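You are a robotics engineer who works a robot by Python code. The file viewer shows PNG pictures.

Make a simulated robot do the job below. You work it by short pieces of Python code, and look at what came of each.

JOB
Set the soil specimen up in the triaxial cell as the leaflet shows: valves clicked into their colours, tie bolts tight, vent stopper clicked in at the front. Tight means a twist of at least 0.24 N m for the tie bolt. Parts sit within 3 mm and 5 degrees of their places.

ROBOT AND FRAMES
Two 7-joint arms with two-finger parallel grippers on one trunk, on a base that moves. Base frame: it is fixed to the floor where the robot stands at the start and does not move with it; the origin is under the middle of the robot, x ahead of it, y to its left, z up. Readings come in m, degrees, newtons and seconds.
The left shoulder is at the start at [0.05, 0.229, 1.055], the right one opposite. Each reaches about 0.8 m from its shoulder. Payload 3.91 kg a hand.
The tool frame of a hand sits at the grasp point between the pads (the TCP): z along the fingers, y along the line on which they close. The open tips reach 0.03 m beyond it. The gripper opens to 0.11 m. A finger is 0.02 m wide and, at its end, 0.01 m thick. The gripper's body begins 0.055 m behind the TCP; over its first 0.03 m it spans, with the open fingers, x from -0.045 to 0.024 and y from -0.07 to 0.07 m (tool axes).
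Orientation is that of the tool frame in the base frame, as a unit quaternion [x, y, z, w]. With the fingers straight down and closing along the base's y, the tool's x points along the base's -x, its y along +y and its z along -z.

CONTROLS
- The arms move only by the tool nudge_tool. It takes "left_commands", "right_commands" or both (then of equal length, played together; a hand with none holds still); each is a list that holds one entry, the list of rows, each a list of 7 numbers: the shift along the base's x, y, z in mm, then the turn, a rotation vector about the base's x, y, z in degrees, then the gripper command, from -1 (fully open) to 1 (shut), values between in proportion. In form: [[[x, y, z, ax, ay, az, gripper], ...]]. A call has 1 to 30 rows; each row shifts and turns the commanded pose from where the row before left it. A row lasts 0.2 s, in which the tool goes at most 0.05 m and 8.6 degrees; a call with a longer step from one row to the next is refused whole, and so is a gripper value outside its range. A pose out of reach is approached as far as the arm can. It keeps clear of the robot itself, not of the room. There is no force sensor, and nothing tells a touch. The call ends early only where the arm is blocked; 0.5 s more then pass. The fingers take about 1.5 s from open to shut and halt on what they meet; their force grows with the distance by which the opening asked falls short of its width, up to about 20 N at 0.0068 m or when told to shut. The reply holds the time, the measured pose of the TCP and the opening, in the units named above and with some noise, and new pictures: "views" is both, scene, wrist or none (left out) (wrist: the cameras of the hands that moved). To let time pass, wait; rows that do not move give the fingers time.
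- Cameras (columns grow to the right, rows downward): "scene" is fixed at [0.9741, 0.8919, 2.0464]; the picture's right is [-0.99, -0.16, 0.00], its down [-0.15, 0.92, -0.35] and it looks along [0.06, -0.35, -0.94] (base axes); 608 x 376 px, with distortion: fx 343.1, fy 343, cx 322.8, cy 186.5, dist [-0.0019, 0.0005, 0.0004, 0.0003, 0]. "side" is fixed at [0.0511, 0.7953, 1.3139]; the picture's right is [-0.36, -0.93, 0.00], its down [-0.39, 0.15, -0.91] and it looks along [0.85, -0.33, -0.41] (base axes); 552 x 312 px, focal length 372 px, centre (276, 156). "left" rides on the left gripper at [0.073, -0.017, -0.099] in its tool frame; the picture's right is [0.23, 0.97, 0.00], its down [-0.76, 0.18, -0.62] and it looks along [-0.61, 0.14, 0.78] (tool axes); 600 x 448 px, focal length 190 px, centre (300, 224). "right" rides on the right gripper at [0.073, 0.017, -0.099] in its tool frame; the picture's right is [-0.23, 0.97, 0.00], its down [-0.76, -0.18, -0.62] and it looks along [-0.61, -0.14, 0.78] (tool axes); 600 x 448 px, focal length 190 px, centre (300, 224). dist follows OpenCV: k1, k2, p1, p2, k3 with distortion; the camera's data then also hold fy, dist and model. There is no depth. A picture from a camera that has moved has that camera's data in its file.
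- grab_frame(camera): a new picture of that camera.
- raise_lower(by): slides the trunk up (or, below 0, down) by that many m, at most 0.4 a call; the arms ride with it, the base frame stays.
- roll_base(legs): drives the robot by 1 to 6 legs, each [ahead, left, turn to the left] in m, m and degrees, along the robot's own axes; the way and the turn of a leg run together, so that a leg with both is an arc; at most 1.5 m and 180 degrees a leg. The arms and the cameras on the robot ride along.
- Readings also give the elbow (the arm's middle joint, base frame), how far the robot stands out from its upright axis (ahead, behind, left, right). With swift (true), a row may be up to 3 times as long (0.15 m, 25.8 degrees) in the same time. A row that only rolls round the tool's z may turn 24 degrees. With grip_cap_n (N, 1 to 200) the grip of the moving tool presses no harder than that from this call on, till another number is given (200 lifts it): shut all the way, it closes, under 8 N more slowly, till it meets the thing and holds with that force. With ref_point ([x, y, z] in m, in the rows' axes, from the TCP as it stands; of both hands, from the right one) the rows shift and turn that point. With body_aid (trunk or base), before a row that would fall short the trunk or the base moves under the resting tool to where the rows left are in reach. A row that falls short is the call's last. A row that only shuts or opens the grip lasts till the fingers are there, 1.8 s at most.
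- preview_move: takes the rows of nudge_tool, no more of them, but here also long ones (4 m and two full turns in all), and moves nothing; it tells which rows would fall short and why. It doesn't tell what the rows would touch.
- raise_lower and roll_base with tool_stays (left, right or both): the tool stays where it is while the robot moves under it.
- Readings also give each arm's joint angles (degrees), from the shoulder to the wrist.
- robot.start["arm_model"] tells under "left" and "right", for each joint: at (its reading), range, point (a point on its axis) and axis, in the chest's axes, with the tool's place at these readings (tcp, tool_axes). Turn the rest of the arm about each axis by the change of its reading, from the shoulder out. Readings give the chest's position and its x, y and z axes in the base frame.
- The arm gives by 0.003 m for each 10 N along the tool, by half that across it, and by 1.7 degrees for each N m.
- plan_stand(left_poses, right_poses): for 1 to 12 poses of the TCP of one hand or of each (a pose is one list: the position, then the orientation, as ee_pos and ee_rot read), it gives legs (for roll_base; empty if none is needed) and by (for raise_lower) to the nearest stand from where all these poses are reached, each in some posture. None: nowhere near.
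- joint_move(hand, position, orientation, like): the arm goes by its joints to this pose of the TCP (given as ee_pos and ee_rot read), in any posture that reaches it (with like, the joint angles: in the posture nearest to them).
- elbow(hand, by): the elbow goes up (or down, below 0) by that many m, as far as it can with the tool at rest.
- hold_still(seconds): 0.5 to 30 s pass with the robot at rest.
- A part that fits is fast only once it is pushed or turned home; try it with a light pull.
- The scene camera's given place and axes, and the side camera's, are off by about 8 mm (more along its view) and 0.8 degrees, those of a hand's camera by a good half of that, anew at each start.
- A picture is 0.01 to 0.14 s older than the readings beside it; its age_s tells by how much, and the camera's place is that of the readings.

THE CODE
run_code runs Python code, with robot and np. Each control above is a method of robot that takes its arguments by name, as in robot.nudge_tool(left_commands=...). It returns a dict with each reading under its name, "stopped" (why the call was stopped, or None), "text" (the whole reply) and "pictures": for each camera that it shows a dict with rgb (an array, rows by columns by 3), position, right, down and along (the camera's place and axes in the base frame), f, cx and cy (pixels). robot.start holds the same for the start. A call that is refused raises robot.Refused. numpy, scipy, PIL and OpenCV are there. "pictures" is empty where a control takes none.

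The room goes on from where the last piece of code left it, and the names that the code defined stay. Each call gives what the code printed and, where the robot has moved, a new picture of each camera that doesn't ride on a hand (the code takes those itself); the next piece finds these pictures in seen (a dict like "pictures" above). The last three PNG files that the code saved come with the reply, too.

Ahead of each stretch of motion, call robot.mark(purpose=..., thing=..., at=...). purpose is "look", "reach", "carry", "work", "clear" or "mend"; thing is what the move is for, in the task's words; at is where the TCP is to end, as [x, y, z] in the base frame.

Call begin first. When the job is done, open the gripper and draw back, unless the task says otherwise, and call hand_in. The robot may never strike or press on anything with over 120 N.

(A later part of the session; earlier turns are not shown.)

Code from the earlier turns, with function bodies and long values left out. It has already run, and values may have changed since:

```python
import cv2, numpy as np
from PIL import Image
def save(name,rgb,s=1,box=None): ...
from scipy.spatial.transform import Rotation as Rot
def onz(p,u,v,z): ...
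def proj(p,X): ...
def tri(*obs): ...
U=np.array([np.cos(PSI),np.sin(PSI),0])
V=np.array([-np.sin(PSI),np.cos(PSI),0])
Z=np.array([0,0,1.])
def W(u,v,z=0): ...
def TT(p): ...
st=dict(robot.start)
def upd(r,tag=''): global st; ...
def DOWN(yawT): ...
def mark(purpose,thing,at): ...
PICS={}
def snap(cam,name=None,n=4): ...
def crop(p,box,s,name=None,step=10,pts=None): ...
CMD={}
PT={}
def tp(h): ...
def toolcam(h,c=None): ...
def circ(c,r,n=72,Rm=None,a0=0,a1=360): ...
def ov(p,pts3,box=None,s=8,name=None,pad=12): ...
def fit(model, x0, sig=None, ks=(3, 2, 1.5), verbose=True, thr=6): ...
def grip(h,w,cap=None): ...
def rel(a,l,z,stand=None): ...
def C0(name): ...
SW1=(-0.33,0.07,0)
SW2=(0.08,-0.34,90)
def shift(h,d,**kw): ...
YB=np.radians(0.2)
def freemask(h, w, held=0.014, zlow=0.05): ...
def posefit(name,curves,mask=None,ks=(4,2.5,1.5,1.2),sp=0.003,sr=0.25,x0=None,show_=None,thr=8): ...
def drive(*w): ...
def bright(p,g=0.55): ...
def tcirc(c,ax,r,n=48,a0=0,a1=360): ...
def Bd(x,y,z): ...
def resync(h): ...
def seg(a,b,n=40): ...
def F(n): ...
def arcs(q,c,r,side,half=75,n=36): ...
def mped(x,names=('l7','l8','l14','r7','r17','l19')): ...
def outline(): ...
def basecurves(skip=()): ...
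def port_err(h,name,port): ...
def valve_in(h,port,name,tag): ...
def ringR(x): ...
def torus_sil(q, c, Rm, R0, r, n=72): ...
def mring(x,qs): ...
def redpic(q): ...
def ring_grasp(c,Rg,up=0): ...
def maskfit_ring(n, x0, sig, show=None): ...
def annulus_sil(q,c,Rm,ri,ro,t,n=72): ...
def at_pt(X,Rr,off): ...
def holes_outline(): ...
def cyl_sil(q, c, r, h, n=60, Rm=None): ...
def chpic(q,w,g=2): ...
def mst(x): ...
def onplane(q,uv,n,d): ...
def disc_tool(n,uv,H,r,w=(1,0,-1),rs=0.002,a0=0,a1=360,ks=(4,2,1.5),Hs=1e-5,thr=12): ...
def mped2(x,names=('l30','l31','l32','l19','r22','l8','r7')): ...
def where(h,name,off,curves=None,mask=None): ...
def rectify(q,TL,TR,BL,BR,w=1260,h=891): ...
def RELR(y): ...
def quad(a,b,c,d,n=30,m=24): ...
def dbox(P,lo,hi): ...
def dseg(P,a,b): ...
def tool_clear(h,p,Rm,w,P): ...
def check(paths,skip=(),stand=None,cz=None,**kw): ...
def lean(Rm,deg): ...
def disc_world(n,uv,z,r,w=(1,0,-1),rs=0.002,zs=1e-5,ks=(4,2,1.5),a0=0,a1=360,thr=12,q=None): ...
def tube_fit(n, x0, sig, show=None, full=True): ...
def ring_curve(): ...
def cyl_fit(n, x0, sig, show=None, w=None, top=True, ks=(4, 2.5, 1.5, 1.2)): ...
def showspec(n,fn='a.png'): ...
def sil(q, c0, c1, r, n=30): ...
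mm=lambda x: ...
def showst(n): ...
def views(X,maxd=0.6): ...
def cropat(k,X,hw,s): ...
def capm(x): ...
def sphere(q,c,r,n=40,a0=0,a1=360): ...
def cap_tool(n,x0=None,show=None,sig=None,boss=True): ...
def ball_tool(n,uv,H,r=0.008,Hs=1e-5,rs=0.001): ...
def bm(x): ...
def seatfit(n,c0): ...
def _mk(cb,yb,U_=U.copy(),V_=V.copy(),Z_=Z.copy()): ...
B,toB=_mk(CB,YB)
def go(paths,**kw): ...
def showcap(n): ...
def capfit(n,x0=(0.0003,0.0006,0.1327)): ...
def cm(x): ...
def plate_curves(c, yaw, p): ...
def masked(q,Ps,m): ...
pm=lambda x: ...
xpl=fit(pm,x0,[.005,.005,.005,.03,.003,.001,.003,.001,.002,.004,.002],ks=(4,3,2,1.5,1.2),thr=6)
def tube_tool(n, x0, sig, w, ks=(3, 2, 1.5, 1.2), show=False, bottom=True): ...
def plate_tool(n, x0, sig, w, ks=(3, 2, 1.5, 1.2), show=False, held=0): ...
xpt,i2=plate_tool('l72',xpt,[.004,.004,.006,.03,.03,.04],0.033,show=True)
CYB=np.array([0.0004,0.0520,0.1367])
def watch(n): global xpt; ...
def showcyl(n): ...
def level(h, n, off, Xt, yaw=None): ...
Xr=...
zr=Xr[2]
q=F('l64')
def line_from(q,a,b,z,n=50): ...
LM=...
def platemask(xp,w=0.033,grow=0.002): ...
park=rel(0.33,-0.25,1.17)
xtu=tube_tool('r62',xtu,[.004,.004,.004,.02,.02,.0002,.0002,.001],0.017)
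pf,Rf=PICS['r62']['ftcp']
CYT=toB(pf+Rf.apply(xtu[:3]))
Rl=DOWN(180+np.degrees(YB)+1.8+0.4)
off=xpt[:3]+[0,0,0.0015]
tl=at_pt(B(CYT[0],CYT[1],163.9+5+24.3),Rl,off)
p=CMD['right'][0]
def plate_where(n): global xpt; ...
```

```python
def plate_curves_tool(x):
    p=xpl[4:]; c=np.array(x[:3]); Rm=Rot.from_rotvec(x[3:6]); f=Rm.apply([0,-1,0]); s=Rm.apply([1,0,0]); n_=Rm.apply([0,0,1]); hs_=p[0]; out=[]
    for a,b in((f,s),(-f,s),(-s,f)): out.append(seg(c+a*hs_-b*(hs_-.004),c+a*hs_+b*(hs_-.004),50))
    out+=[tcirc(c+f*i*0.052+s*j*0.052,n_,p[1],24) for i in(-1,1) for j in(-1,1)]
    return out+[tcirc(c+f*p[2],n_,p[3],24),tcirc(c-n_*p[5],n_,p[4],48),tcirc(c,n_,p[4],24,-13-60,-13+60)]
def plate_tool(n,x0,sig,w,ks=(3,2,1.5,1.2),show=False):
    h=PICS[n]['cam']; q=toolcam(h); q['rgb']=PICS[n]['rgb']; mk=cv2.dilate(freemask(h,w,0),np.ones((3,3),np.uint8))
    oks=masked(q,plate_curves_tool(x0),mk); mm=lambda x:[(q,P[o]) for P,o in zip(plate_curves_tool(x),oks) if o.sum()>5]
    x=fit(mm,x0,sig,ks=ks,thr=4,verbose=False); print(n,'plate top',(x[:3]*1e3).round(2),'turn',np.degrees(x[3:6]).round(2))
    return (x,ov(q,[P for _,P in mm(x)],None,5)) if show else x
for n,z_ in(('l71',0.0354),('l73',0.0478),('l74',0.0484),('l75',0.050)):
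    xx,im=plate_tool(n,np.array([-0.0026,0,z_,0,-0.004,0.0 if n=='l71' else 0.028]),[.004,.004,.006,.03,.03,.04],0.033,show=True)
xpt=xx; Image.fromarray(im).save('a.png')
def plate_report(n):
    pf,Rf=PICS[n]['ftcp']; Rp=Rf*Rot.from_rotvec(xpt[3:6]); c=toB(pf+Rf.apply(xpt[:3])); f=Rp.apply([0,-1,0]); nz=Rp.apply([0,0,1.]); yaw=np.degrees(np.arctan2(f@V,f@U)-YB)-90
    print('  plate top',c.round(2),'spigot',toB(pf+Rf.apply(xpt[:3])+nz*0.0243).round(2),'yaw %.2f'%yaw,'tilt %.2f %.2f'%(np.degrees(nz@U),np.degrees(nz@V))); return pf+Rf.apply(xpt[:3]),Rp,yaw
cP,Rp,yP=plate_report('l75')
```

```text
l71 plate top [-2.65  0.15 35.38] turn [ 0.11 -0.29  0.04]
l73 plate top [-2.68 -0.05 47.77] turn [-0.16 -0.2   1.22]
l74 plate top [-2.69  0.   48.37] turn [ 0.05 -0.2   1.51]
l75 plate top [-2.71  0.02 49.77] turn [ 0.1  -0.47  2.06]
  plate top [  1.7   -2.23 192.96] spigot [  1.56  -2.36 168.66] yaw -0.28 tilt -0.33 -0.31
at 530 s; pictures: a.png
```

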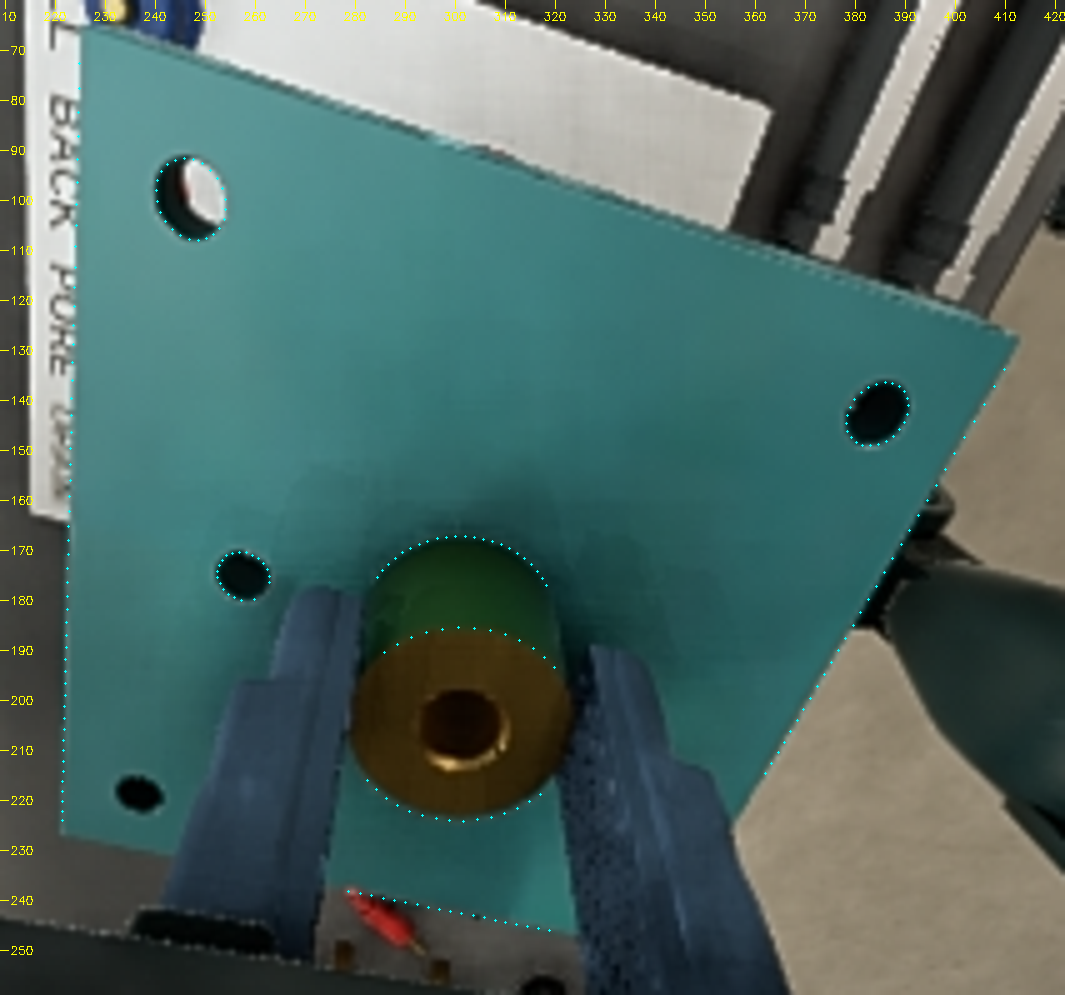

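```python
def plate_where(n):
    global xpt
    snap('left',n,4); w_=max(st['left_gripper_width'],0.033); xpt=plate_tool(n,xpt,[.004,.004,.006,.03,.03,.04],w_,ks=(4,3,2,1.5,1.2))
    posefit(n,outline()+LM,mask=platemask(xpt,w_),show_='a.png'); print('  t',st['time_s'],'boss in pads %.1f'%(31-(xpt[2]*1e3-32.5)),'chest',st['chest axes'][2]); return plate_report(n)
def plate_cmd(n,cP,Rp,Xt,yaw=0):
    pf,Rf=PICS[n]['ftcp']; dR_=DOWN(180+np.degrees(YB)+yaw)*Rp.inv(); pt=B(*Xt)+dR_.apply(pf-cP)
    return CMD['left'][0]+(pt-pf),dR_*CMD['left'][1]
p,Rl=plate_cmd('l75',cP,Rp,(0.15,-0.2,190.3),0.2); print(((p-CMD['left'][0])*1e3).round(1),np.degrees((Rl*CMD['left'][1].inv()).as_rotvec()).round(2))
go({'left':[(p,Rl)]},v=0.006,settle=0)
cP,Rp,yP=plate_where('l76'); c=toB(cP)
if np.hypot(c[0]-0.2,c[1]+0.3)<1.3 and abs(yP)<0.6:
    p=CMD['left'][0]+Bd((0.15-c[0])*0.7,(-0.2-c[1])*0.7,0)
    go({'left':[(p-Z*0.001,),(p+Bd(0,0,179.0-c[2]),)]},v=0.005,settle=0,rad=0.0005)
    cP,Rp,yP=plate_where('l77')
snap('side','D16',4); crop(PICS['D16'],(375,60,475,170),8,'b.png');
```

```text
[-1.6  2.  -2.6] [ 0.26 -0.37  0.49]
3 rows left at [0.5736 0.1899 1.0674] yaw -177.4 err mm(u,v,z) 0.5 -1.2 0.3 deg [-0.8   0.09 -0.24] w 0.0336 q [90.3, 18.0, -92.2, 96.7, -89.6, 87.8, -8.1]
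l76 plate top [-2.67 -0.02 50.15] turn [-0.01 -0.46  2.14]
l76 TCP in base frame [  0.98  -0.1  240.33] tilt(u,v) 0.17 -0.36 yaw -177.49 | read [  2.3   1.9 244. ] n 299 med px 0.09
  t 530.8 boss in pads 13.4 chest [0.0001, 0.0007, 1.0]
  plate top [ -1.54  -0.5  190.17] spigot [ -1.67  -0.66 165.88] yaw 0.17 tilt -0.29 -0.38
at 531 s; pictures: scene, side, a.png, b.png
```

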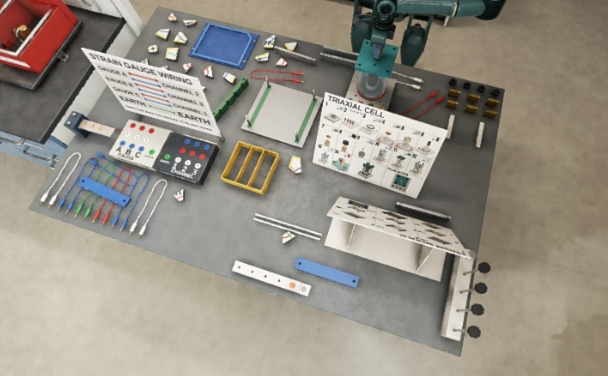

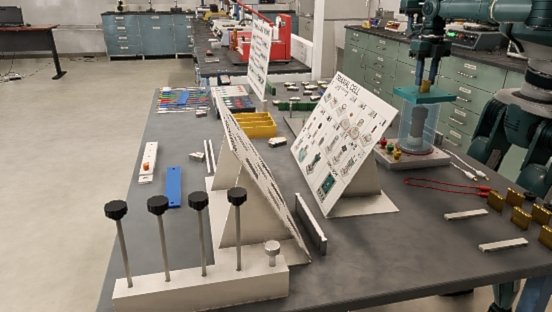

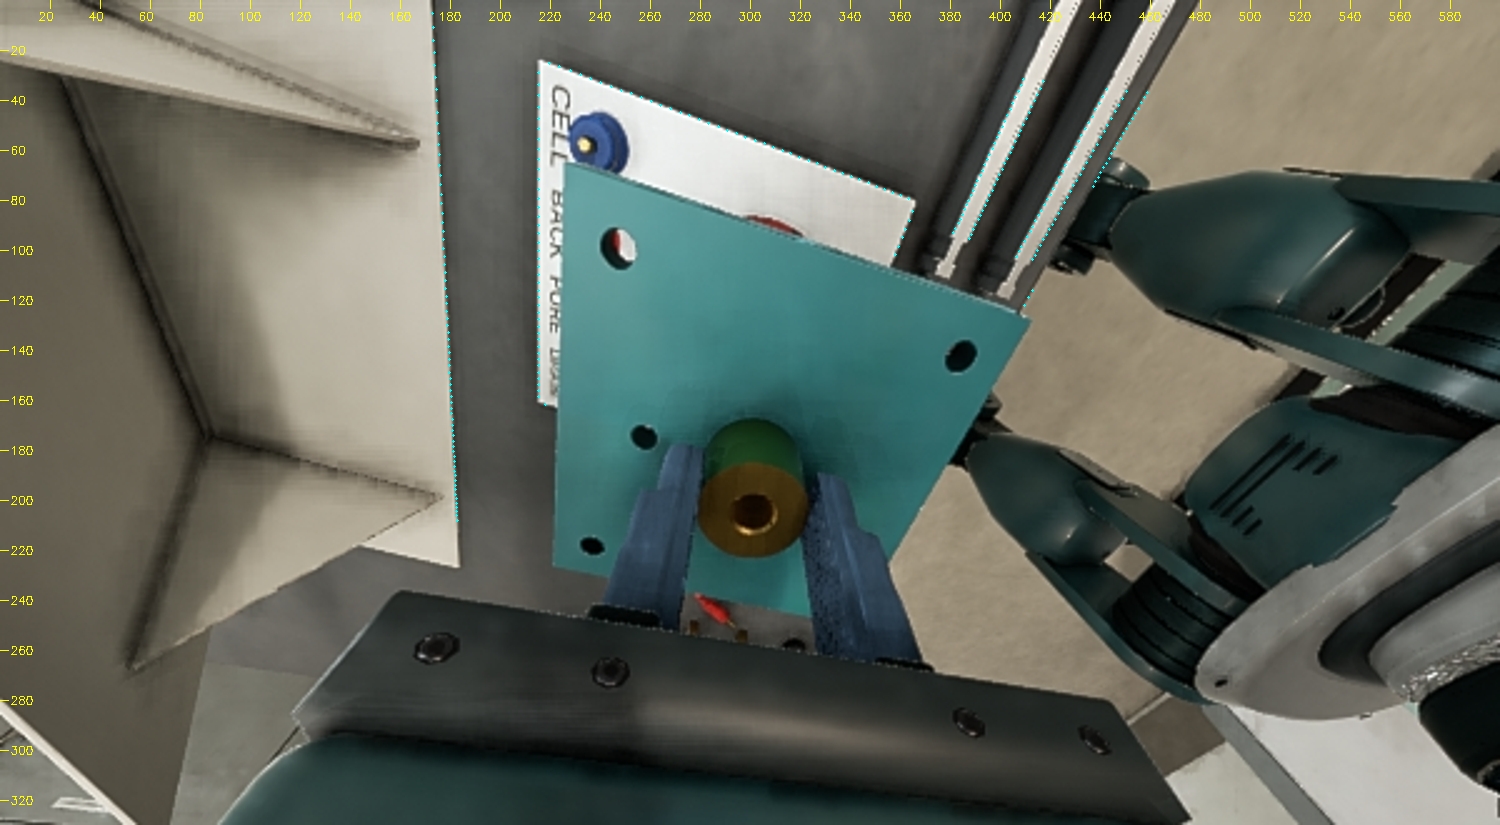

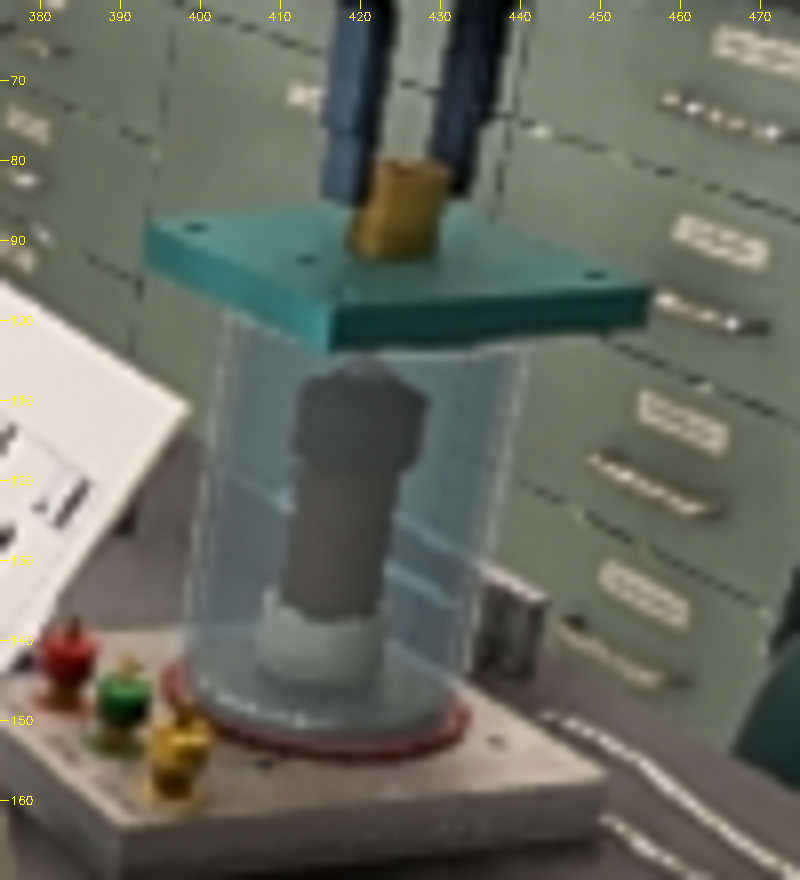

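```python
shift('left',Bd(1.6,0.3,-0.5),v=0.004,settle=0)
cP,Rp,yP=plate_where('l77'); c=toB(cP)
if np.hypot(c[0]-0.2,c[1]+0.3)<1.2 and abs(yP)<0.6:
    p=CMD['left'][0]+Bd((0.15-c[0])*0.6,(-0.2-c[1])*0.6,0)
    go({'left':[(p-Z*0.001,),(p+Bd(0,0,177.0-c[2]),)]},v=0.005,settle=0,rad=0.0005)
    cP,Rp,yP=plate_where('l78')
snap('side','D16',4); crop(PICS['D16'],(375,60,475,170),8,'b.png');
```

```text
2 rows left at [0.5745 0.1928 1.0678] yaw -177.4 err mm(u,v,z) -0.2 1.4 1.2 deg [-0.73  0.14 -0.31] w 0.0336 q [90.2, 17.8, -92.2, 96.3, -89.6, 87.7, -8.2]
l77 plate top [-2.66  0.04 50.31] turn [ 0.08 -0.48  2.21]
l77 TCP in base frame [  1.91   1.76 240.36] tilt(u,v) 0.16 -0.56 yaw -177.50 | read [  3.2   4.8 244.4] n 298 med px 0.10
  t 531.3 boss in pads 13.2 chest [0.0001, 0.0007, 1.0]
  plate top [ -0.6    1.11 190.04] spigot [ -0.74   0.91 165.75] yaw 0.09 tilt -0.32 -0.49
at 531 s; pictures: scene, side, a.png, b.png
```

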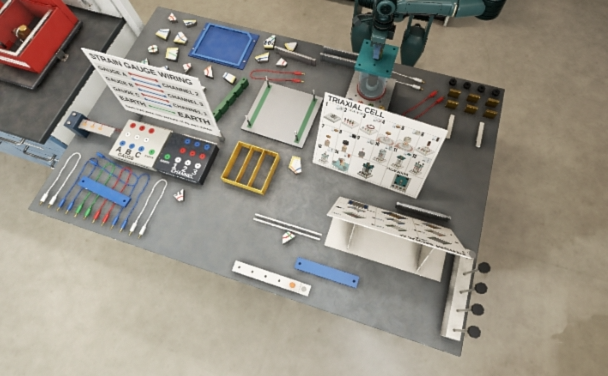

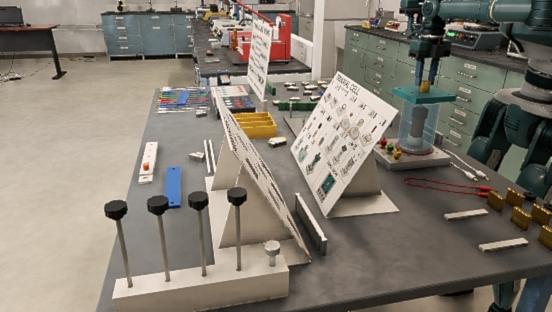

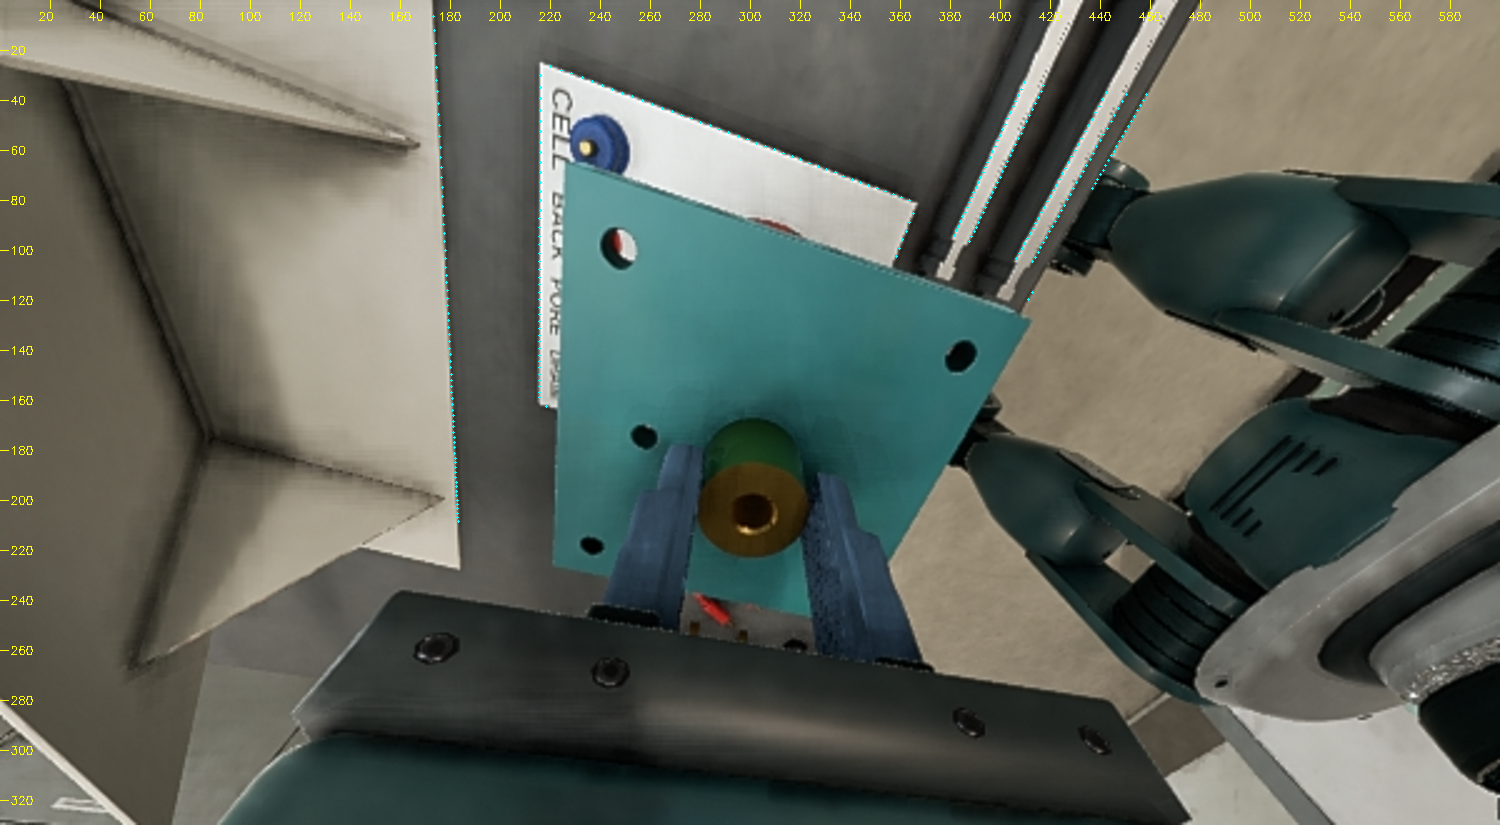

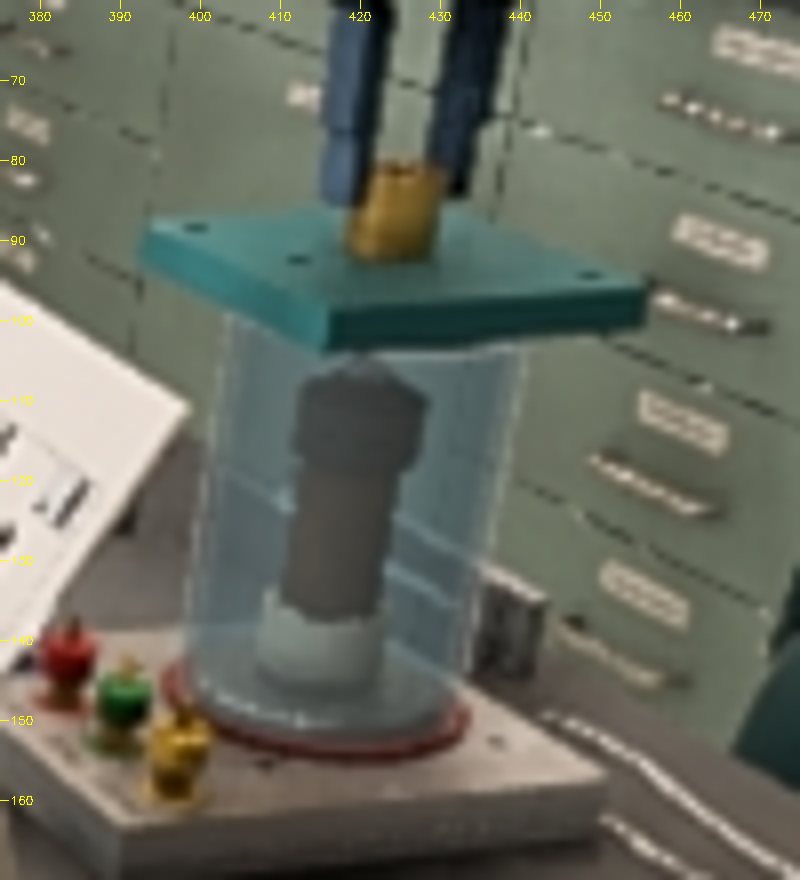

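```python
upd(robot.hold_still(seconds=0.5))
cP,Rp,yP=plate_where('l78'); c=toB(cP)
if np.hypot(c[0]-0.3,c[1]+0.2)<1.7 and abs(yP)<0.6:
    p=CMD['left'][0]+Bd((0.25-c[0])*0.8,(-0.1-c[1])*0.8,0)
    go({'left':[(p,),(p+Bd(0,0,177.0-c[2]),)]},v=0.003,settle=0.5,rad=0.0003)
    cP,Rp,yP=plate_where('l79')
snap('side','D16',4); crop(PICS['D16'],(375,60,475,170),8,'b.png');
```

```text
l78 plate top [-2.68  0.05 50.54] turn [ 0.06 -0.45  2.3 ]
l78 TCP in base frame [  2.08   1.18 239.92] tilt(u,v) 0.14 -0.49 yaw -177.56 | read [  3.2   4.5 244.3] n 298 med px 0.09
  t 531.8 boss in pads 13.0 chest [0.0001, 0.0007, 1.0]
  plate top [ -0.47   0.59 189.38] spigot [ -0.6    0.4  165.08] yaw -0.06 tilt -0.31 -0.44
6 rows left at [0.5755 0.1898 1.0595] yaw -177.4 err mm(u,v,z) 0.2 -1.0 5.3 deg [-0.32  0.06 -0.27] w 0.0336 q [89.5, 17.7, -92.8, 96.6, -90.7, 86.9, -7.8]
l79 plate top [-2.54 -0.02 50.86] turn [ 0.02 -0.16  2.37]
l79 TCP in base frame [  2.93  -0.02 232.62] tilt(u,v) 0.20 -0.06 yaw -177.50 | read [  4.2   1.8 236.1] n 297 med px 0.08
  t 533.7 boss in pads 12.6 chest [-0.0002, -0.0001, 1.0]
  plate top [  0.57  -0.16 181.75] spigot [  0.59  -0.18 157.45] yaw -0.07 tilt 0.04 -0.05
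at 534 s; pictures: scene, side, a.png, b.png
```

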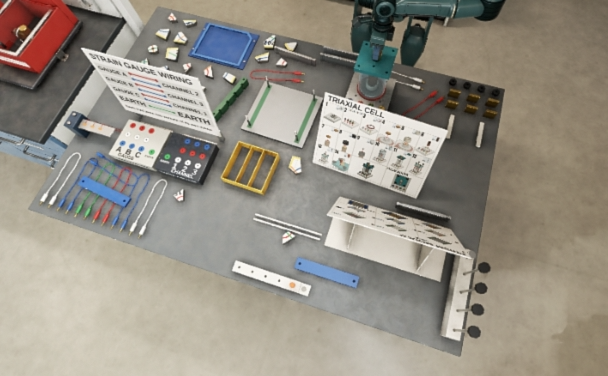

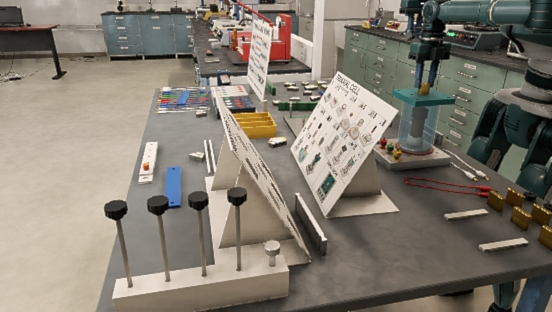

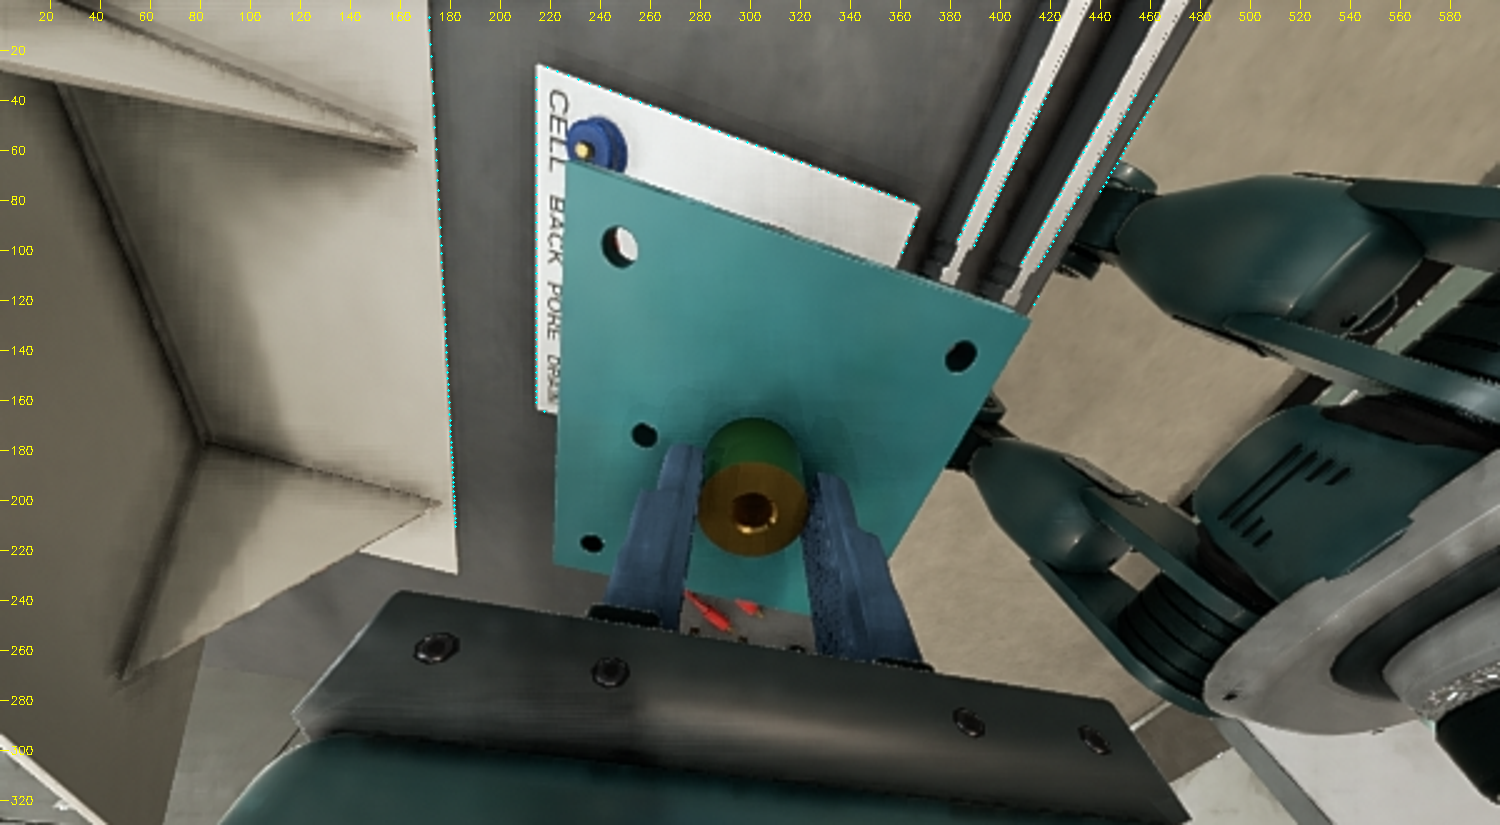

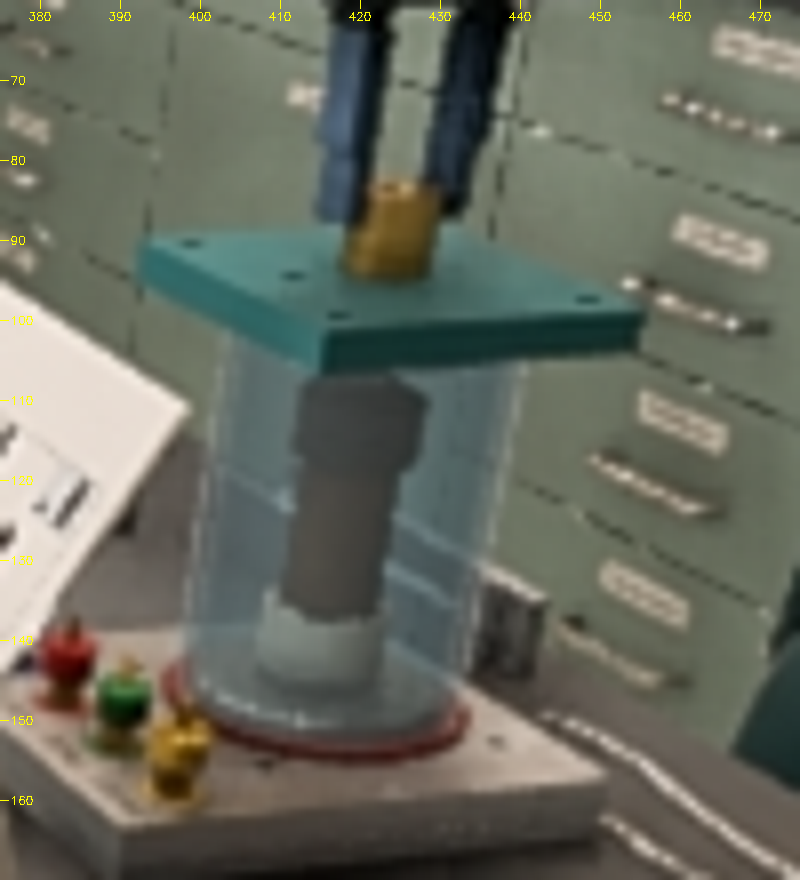

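```python
q=C0('D16'); s_=66.85
def slab(x):
    d=Bd(x[0]*1e3,x[1]*1e3,0); zt=x[2]*1e3; zb=zt-x[3]*1e3
    E=[((-s_,s_-5),(-s_,-s_+5)),((-s_+5,s_),(s_-5,s_))]
    return [(q,seg(B(*a,z)+d,B(*b,z)+d,40)) for a,b in E for z in(zt,zb)]+[(q,seg(B(-s_+20,-s_,zt)+d,B(0,-s_,zt)+d,20))]
xs_=fit(slab,[0,0,0.1818,0.016],[.003,.003,.003,.005],ks=(2,1.5,1.2),thr=3); print((xs_*1e3).round(2))
ov(q,[P for _,P in slab(xs_)]+[circ(B(0,0,163),0.056,60)],(380,75,465,125),14,'a.png');
```

```text
fit n [40, 40, 37, 40, 17] rms 0.47 sd [2.25 1.56 0.73 0.19]
[  0.22   0.17 181.52  16.96]
at 534 s; pictures: a.png
```

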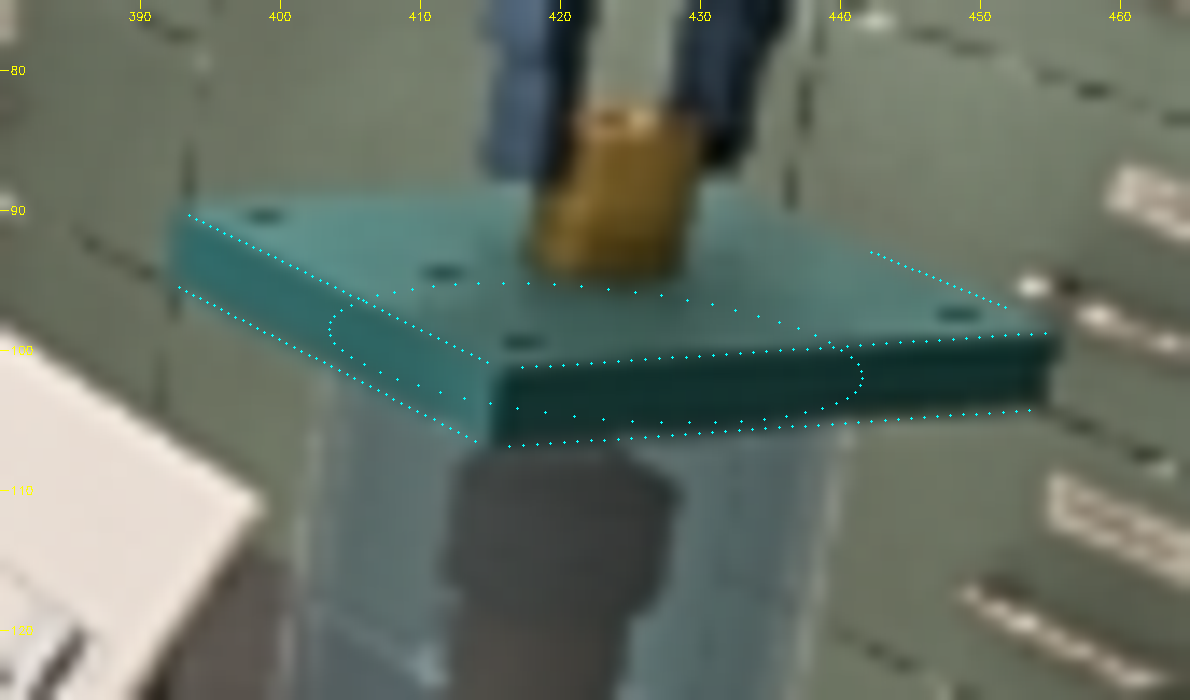

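```python
mark('clear','top plate',rel(0.33,0.23,1.2))
go({'left':[(CMD['left'][0]+Z*0.003,)]},v=0.004,settle=0,quiet=True)
grip('left',0.055)
shift('left',Z*0.03,v=0.02)
xpt=xpt+[0,0,0.028,0,0,0]
snap('left','l80',5); xpt=plate_tool('l80',xpt,[.004,.004,.006,.03,.03,.04],0.055,ks=(8,5,3,2,1.5,1.2))
posefit('l80',outline()+LM,mask=platemask(xpt,0.055),show_='a.png'); cP,Rp,yP=plate_report('l80')
def views2(X): return [(d,k,uv) for d,k,uv in views(X,0.5)]
print(views2(PT['knob1'])[:6]); print(views2(PT['knob4'])[:6])
snap('side','D17',8); crop(PICS['D17'],(90,175,300,312),6,'b.png');
```

```text
grip left at [0.5738 0.1904 1.0586] yaw -177.5 err mm(u,v,z) -1.5 -0.5 1.4 deg [-0.28  0.2  -0.36] w 0.0546 q [89.6, 17.6, -93.4, 96.7, -90.7, 86.3, -7.7]
4 rows left at [0.5752 0.1901 1.0875] yaw -177.5 err mm(u,v,z) -0.1 -0.8 0.3 deg [-0.21  0.05 -0.34] w 0.0546 q [92.2, 17.9, -91.2, 96.9, -87.9, 89.0, -7.7]
l80 plate top [-2.23 -0.58 79.06] turn [ 0.05 -0.25  2.33]
l80 TCP in base frame [  2.12  -1.12 260.4 ] tilt(u,v) 0.28 0.05 yaw -177.51 | read [  3.9   2.  264.1] n 318 med px 0.11
  plate top [  0.25  -0.57 181.33] spigot [  0.26  -0.54 157.03] yaw -0.04 tilt 0.03 0.09
[(0.31, 'l42', array([379., 229.])), (0.494, 'r41', array([406., 268.]))]
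[(0.453, 'l42', array([439., 273.])), (0.475, 'r41', array([326., 281.]))]
at 537 s; pictures: scene, side, a.png, b.png
```

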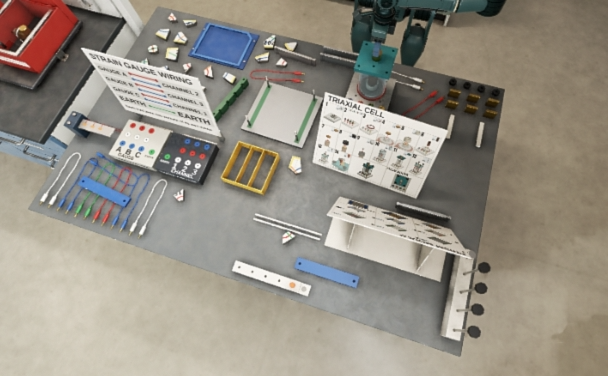

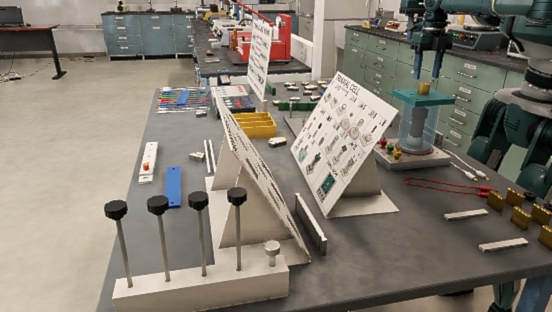

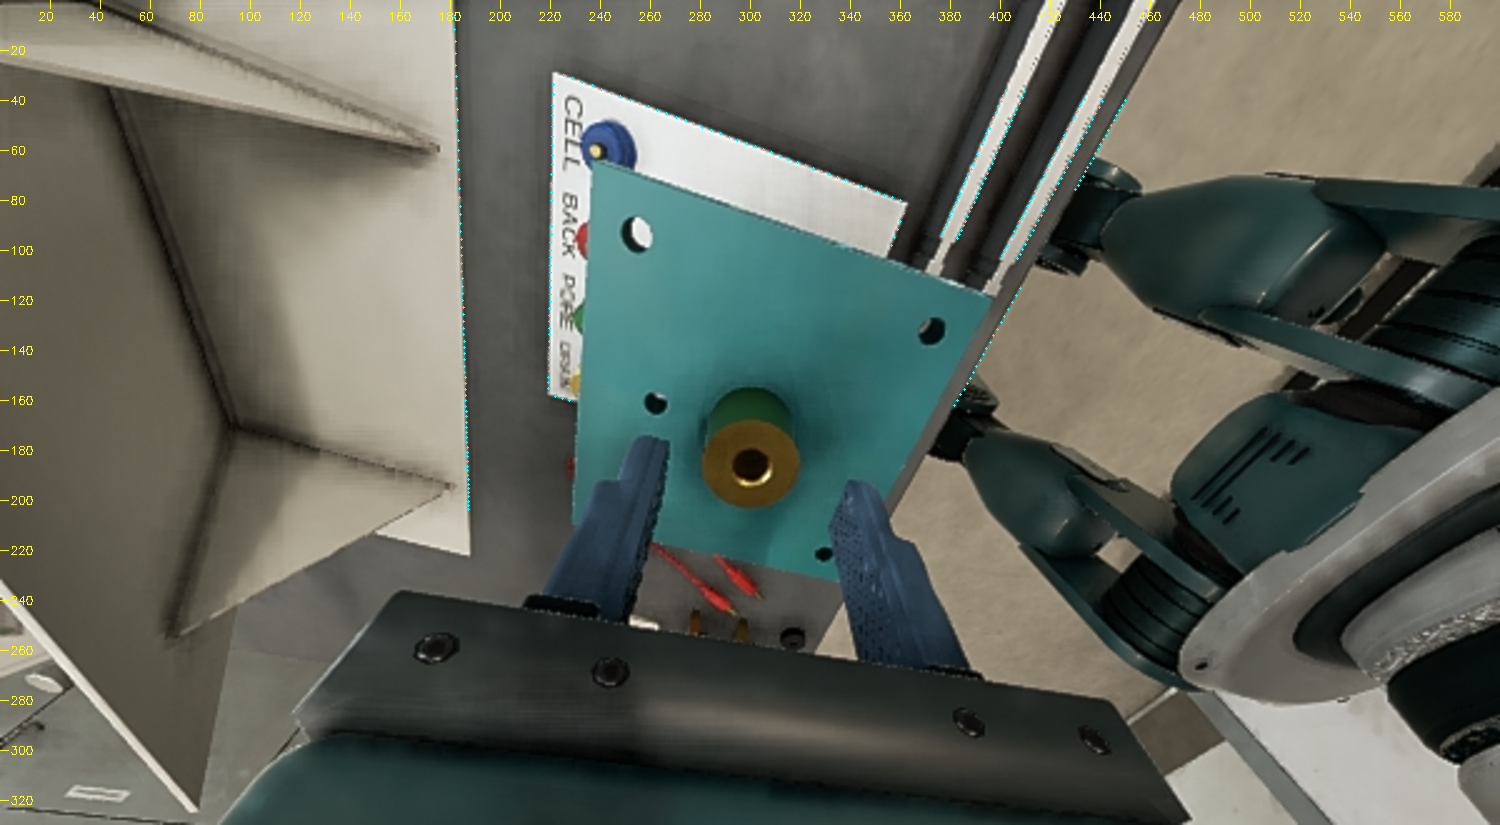

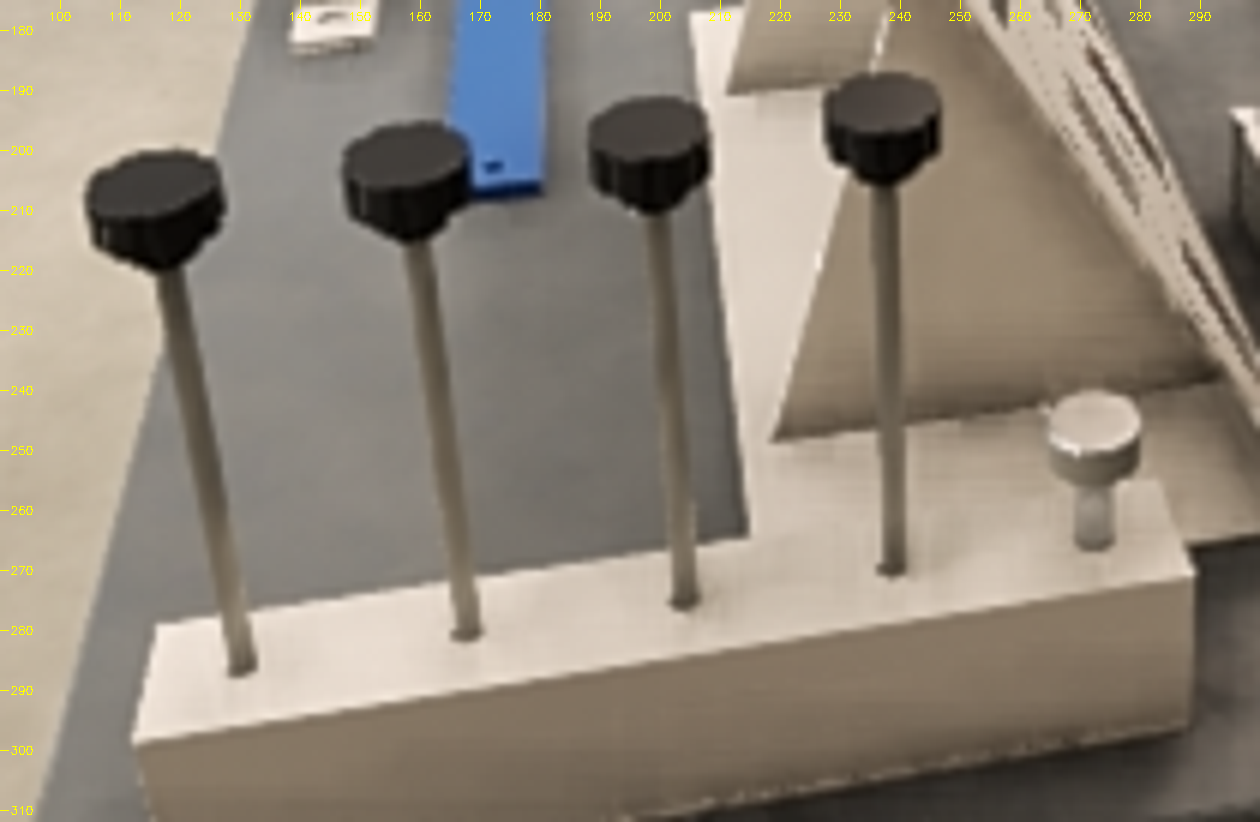

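```python
PLC=np.array([0.35,-0.4,181.5])
q=C0('D17')
for k,(a,b) in dict(knob1=((237,191.7),(238.5,270)),knob2=((198.3,196.3),(203.8,275.5)),knob3=((157.8,201),(167.7,280.7)),knob4=((115.7,205.7),(130.3,286.3))).items():
    print(k,TT(PT[k]).round(4),TT(onz(q,*a,1.016)).round(4),'foot',[TT(onz(q,*b,z_)).round(4) for z_ in(0.85,0.856)])
Xk=onz(q,237,191.7,1.016); L=np.linalg.norm(Xk-q['position']); print('mm/px',(Xk-q['position'])@q['along']/372*1e3)
P=[circ(Xk,0.0165,30),circ(Xk-Z*0.014,0.0165,30),circ(Xk-Z*0.024,0.009,20)]
ov(bright(q,0.5),P,(220,180,255,215),20,'a.png')
cz=st['chest position'][2]; sv=dict(CMD)
for stand in [(-0.30,0.92,0),(-0.34,0.92,0)]:
    CMD['left']=(rel(0.33,0.23,1.2,stand),DOWN(90)); CMD['right']=(rel(0.33,-0.25,1.17,stand),DOWN(-90))
    for k,h,yw in(('knob4','left',90),('knob3','left',90),('knob1','right',-45),('knob2','right',-90),('knob1','right',-135)):
        print(stand,k,yw,end=' '); check({h:[(PT[k]+Z*0.08,DOWN(yw),0.045),(PT[k]+Z*0.017,DOWN(yw),0.045)]},stand=stand,cz=cz,skip=(k,))
CMD.update(sv); print(st['trunk travel left (down, up)'])
```

```text
knob1 [0.0821 0.8312 1.0154] [0.0811 0.831  1.016 ] foot [array([0.0915, 0.8338, 0.85  ]), array([0.0847, 0.8344, 0.856 ])]
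knob2 [0.0826 0.8912 1.0161] [0.0798 0.891  1.016 ] foot [array([0.0908, 0.8948, 0.85  ]), array([0.084 , 0.8947, 0.856 ])]
knob3 [0.0821 0.9519 1.0161] [0.0788 0.9509 1.016 ] foot [array([0.0914, 0.9559, 0.85  ]), array([0.0846, 0.955 , 0.856 ])]
knob4 [0.0829 1.012  1.0156] [0.0784 1.0105 1.016 ] foot [array([0.0914, 1.0168, 0.85  ]), array([0.0846, 1.0151, 0.856 ])]
mm/px 1.5749980545953792
(-0.3, 0.92, 0) knob4 90 left ik err 0 end q [ 86.  34. -95. 115. -96.  85.  -9.] elbow [0.018 1.304 1.249] [((np.float64(0.035), 2.0), ('knob3', 'finger'))]
(-0.3, 0.92, 0) knob3 90 left ik err 0 end q [ 87.  22. -96. 108. -95.  85.  -4.] elbow [0.044 1.248 1.253] [((np.float64(0.035), 1.9), ('knob2', 'finger')), ((np.float64(0.035), 2.0), ('knob4', 'finger'))]
(-0.3, 0.92, 0) knob1 -45 right ik err 0 end q [ 83.  33. -92. 115. -97.  87. -53.] elbow [0.018 0.538 1.238] [((np.float64(0.013), 2.0), ('knob2', 'finger')), ((np.float64(0.023), 2.0), ('leaf2', 'body')), ((np.float64(0.025), 1.0), ('leaf2', 'finger')), ((np.float64(0.057), 2.0), ('leaf2', 'wrist'))]
(-0.3, 0.92, 0) knob2 -90 right ik err 0 end q [ 85.  22. -93. 108. -96.  87.  -4.] elbow [0.044 0.594 1.243] [((np.float64(0.029), 2.0), ('leaf2', 'body')), ((np.float64(0.033), 0.9), ('leaf2', 'finger')), ((np.float64(0.035), 1.9), ('knob3', 'finger')), ((np.float64(0.035), 2.0), ('knob1', 'finger'))]
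(-0.3, 0.92, 0) knob1 -135 right ik err 0 end q [ 86.  33. -95. 115. -96.  85.  37.] elbow [0.02  0.538 1.249] [((np.float64(0.013), 1.9), ('knob2', 'finger')), ((np.float64(0.02), 2.0), ('leaf2', 'finger')), ((np.float64(0.026), 2.0), ('leaf2', 'body')), ((np.float64(0.057), 2.0), ('leaf2', 'wrist'))]
(-0.34, 0.92, 0) knob4 90 left ik err 0 end q [ 86.  32. -94. 106. -95.  85. -16.] elbow [-0.016  1.294  1.25 ] [((np.float64(0.035), 2.0), ('knob3', 'finger'))]
(-0.34, 0.92, 0) knob3 90 left ik err 0 end q [ 87.  21. -94. 100. -94.  85. -11.] elbow [0.006 1.241 1.25 ] [((np.float64(0.035), 1.9), ('knob2', 'finger')), ((np.float64(0.035), 2.0), ('knob4', 'finger'))]
(-0.34, 0.92, 0) knob1 -45 right ik err 0 end q [ 85.  31. -92. 106. -96.  86. -60.] elbow [-0.016  0.548  1.243] [((np.float64(0.013), 2.0), ('knob2', 'finger')), ((np.float64(0.023), 2.0), ('leaf2', 'body')), ((np.float64(0.027), 1.1), ('leaf2', 'finger')), ((np.float64(0.057), 2.0), ('leaf2', 'wrist'))]
(-0.34, 0.92, 0) knob2 -90 right ik err 0 end q [ 86.  20. -93.  99. -95.  86. -11.] elbow [0.006 0.601 1.245] [((np.float64(0.029), 2.0), ('leaf2', 'body')), ((np.float64(0.035), 1.9), ('knob3', 'finger')), ((np.float64(0.035), 2.0), ('knob1', 'finger')), ((np.float64(0.037), 0.9), ('leaf2', 'finger'))]
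(-0.34, 0.92, 0) knob1 -135 right ik err 0 end q [ 86.  31. -93. 106. -95.  86.  30.] elbow [-0.015  0.548  1.247] [((np.float64(0.013), 1.9), ('knob2', 'finger')), ((np.float64(0.02), 2.0), ('leaf2', 'finger')), ((np.float64(0.026), 2.0), ('leaf2', 'body')), ((np.float64(0.057), 2.0), ('leaf2', 'wrist'))]
[-0.487, 0.016]
at 537 s; pictures: a.png
```

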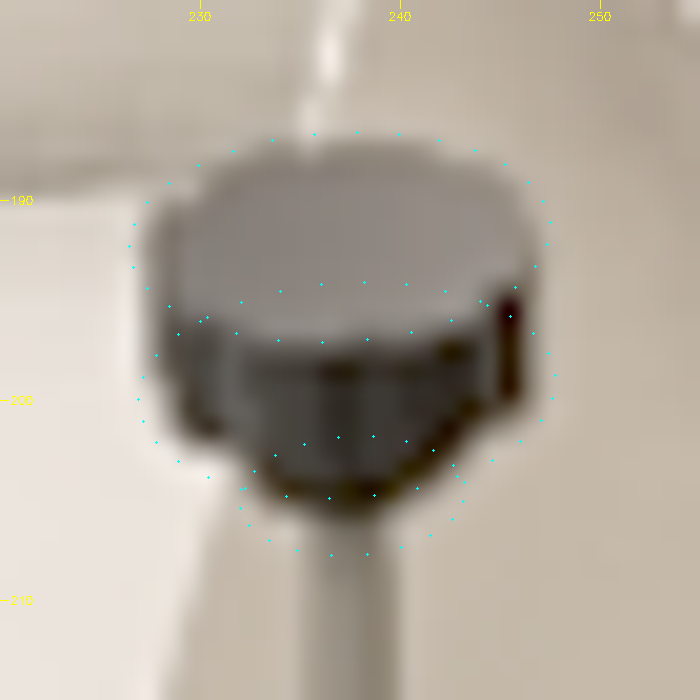

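```python
p=CMD['left'][0]
go({'left':[(p+Z*0.03,None,0.05),(rel(0.33,0.23,1.17),RELR(90),0.047)],'right':[(CMD['right'][0],None,0.047)]},settle=0,rad=0.03)
WEST=(-0.30,0.93,0)
mark('reach','tie bolt',PT['knob2']+Z*0.017)
z0=st['chest position'][2]; upd(robot.raise_lower(by=0.012)); dz=st['chest position'][2]-z0
for h in CMD: CMD[h]=(CMD[h][0]+Z*dz,CMD[h][1])
drive(SW2,SW1,WEST)
for h in CMD: resync(h)
snap('right','r63',4); snap('left','l81',4)
save('a.png',PICS['r63']['rgb'],2); save('b.png',PICS['l81']['rgb'],2)
```

```text
8 rows left at [0.3578 0.0977 1.171 ] yaw 179.2 err mm(u,v,z) 0.7 0.3 1.0 deg [-0.34  0.09 -0.04] w 0.0475 q [101.0, 62.6, -81.7, 128.8, -74.3, 100.9, -22.2]
8 rows right at [0.8379 0.0898 1.1708] yaw 0.4 err mm(u,v,z) 0.9 -0.8 0.8 deg [-0.28 -0.1   1.24] w 0.0467 q [99.6, 67.1, -80.0, 129.5, -74.7, 102.1, -26.7]
legs [[-0.1077, 0.5017, 0.8], [0.0, 0.644, -90.0], [0.03, 0.86, 0.0]]
t=558.4 base T [-0.2874  0.9236] hd -0.3 chest z 1.2792
left T [0.0447 1.1513 1.1821] yaw 89.4 zaxis(u,v) -0.3 -0.0 w 0.0475 q [102.2, 62.6, -83.1, 128.8, -74.1, 100.2, -22.3] elb [-0.0818  1.4148  1.3155]
right T [0.0376 0.6698 1.1821] yaw -89.2 zaxis(u,v) -0.2 -0.1 w 0.0467 q [101.2, 67.3, -81.9, 129.6, -74.5, 101.4, -26.9] elb [-0.1091  0.414   1.3092]
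at 558 s; pictures: scene, side, a.png, b.png
```

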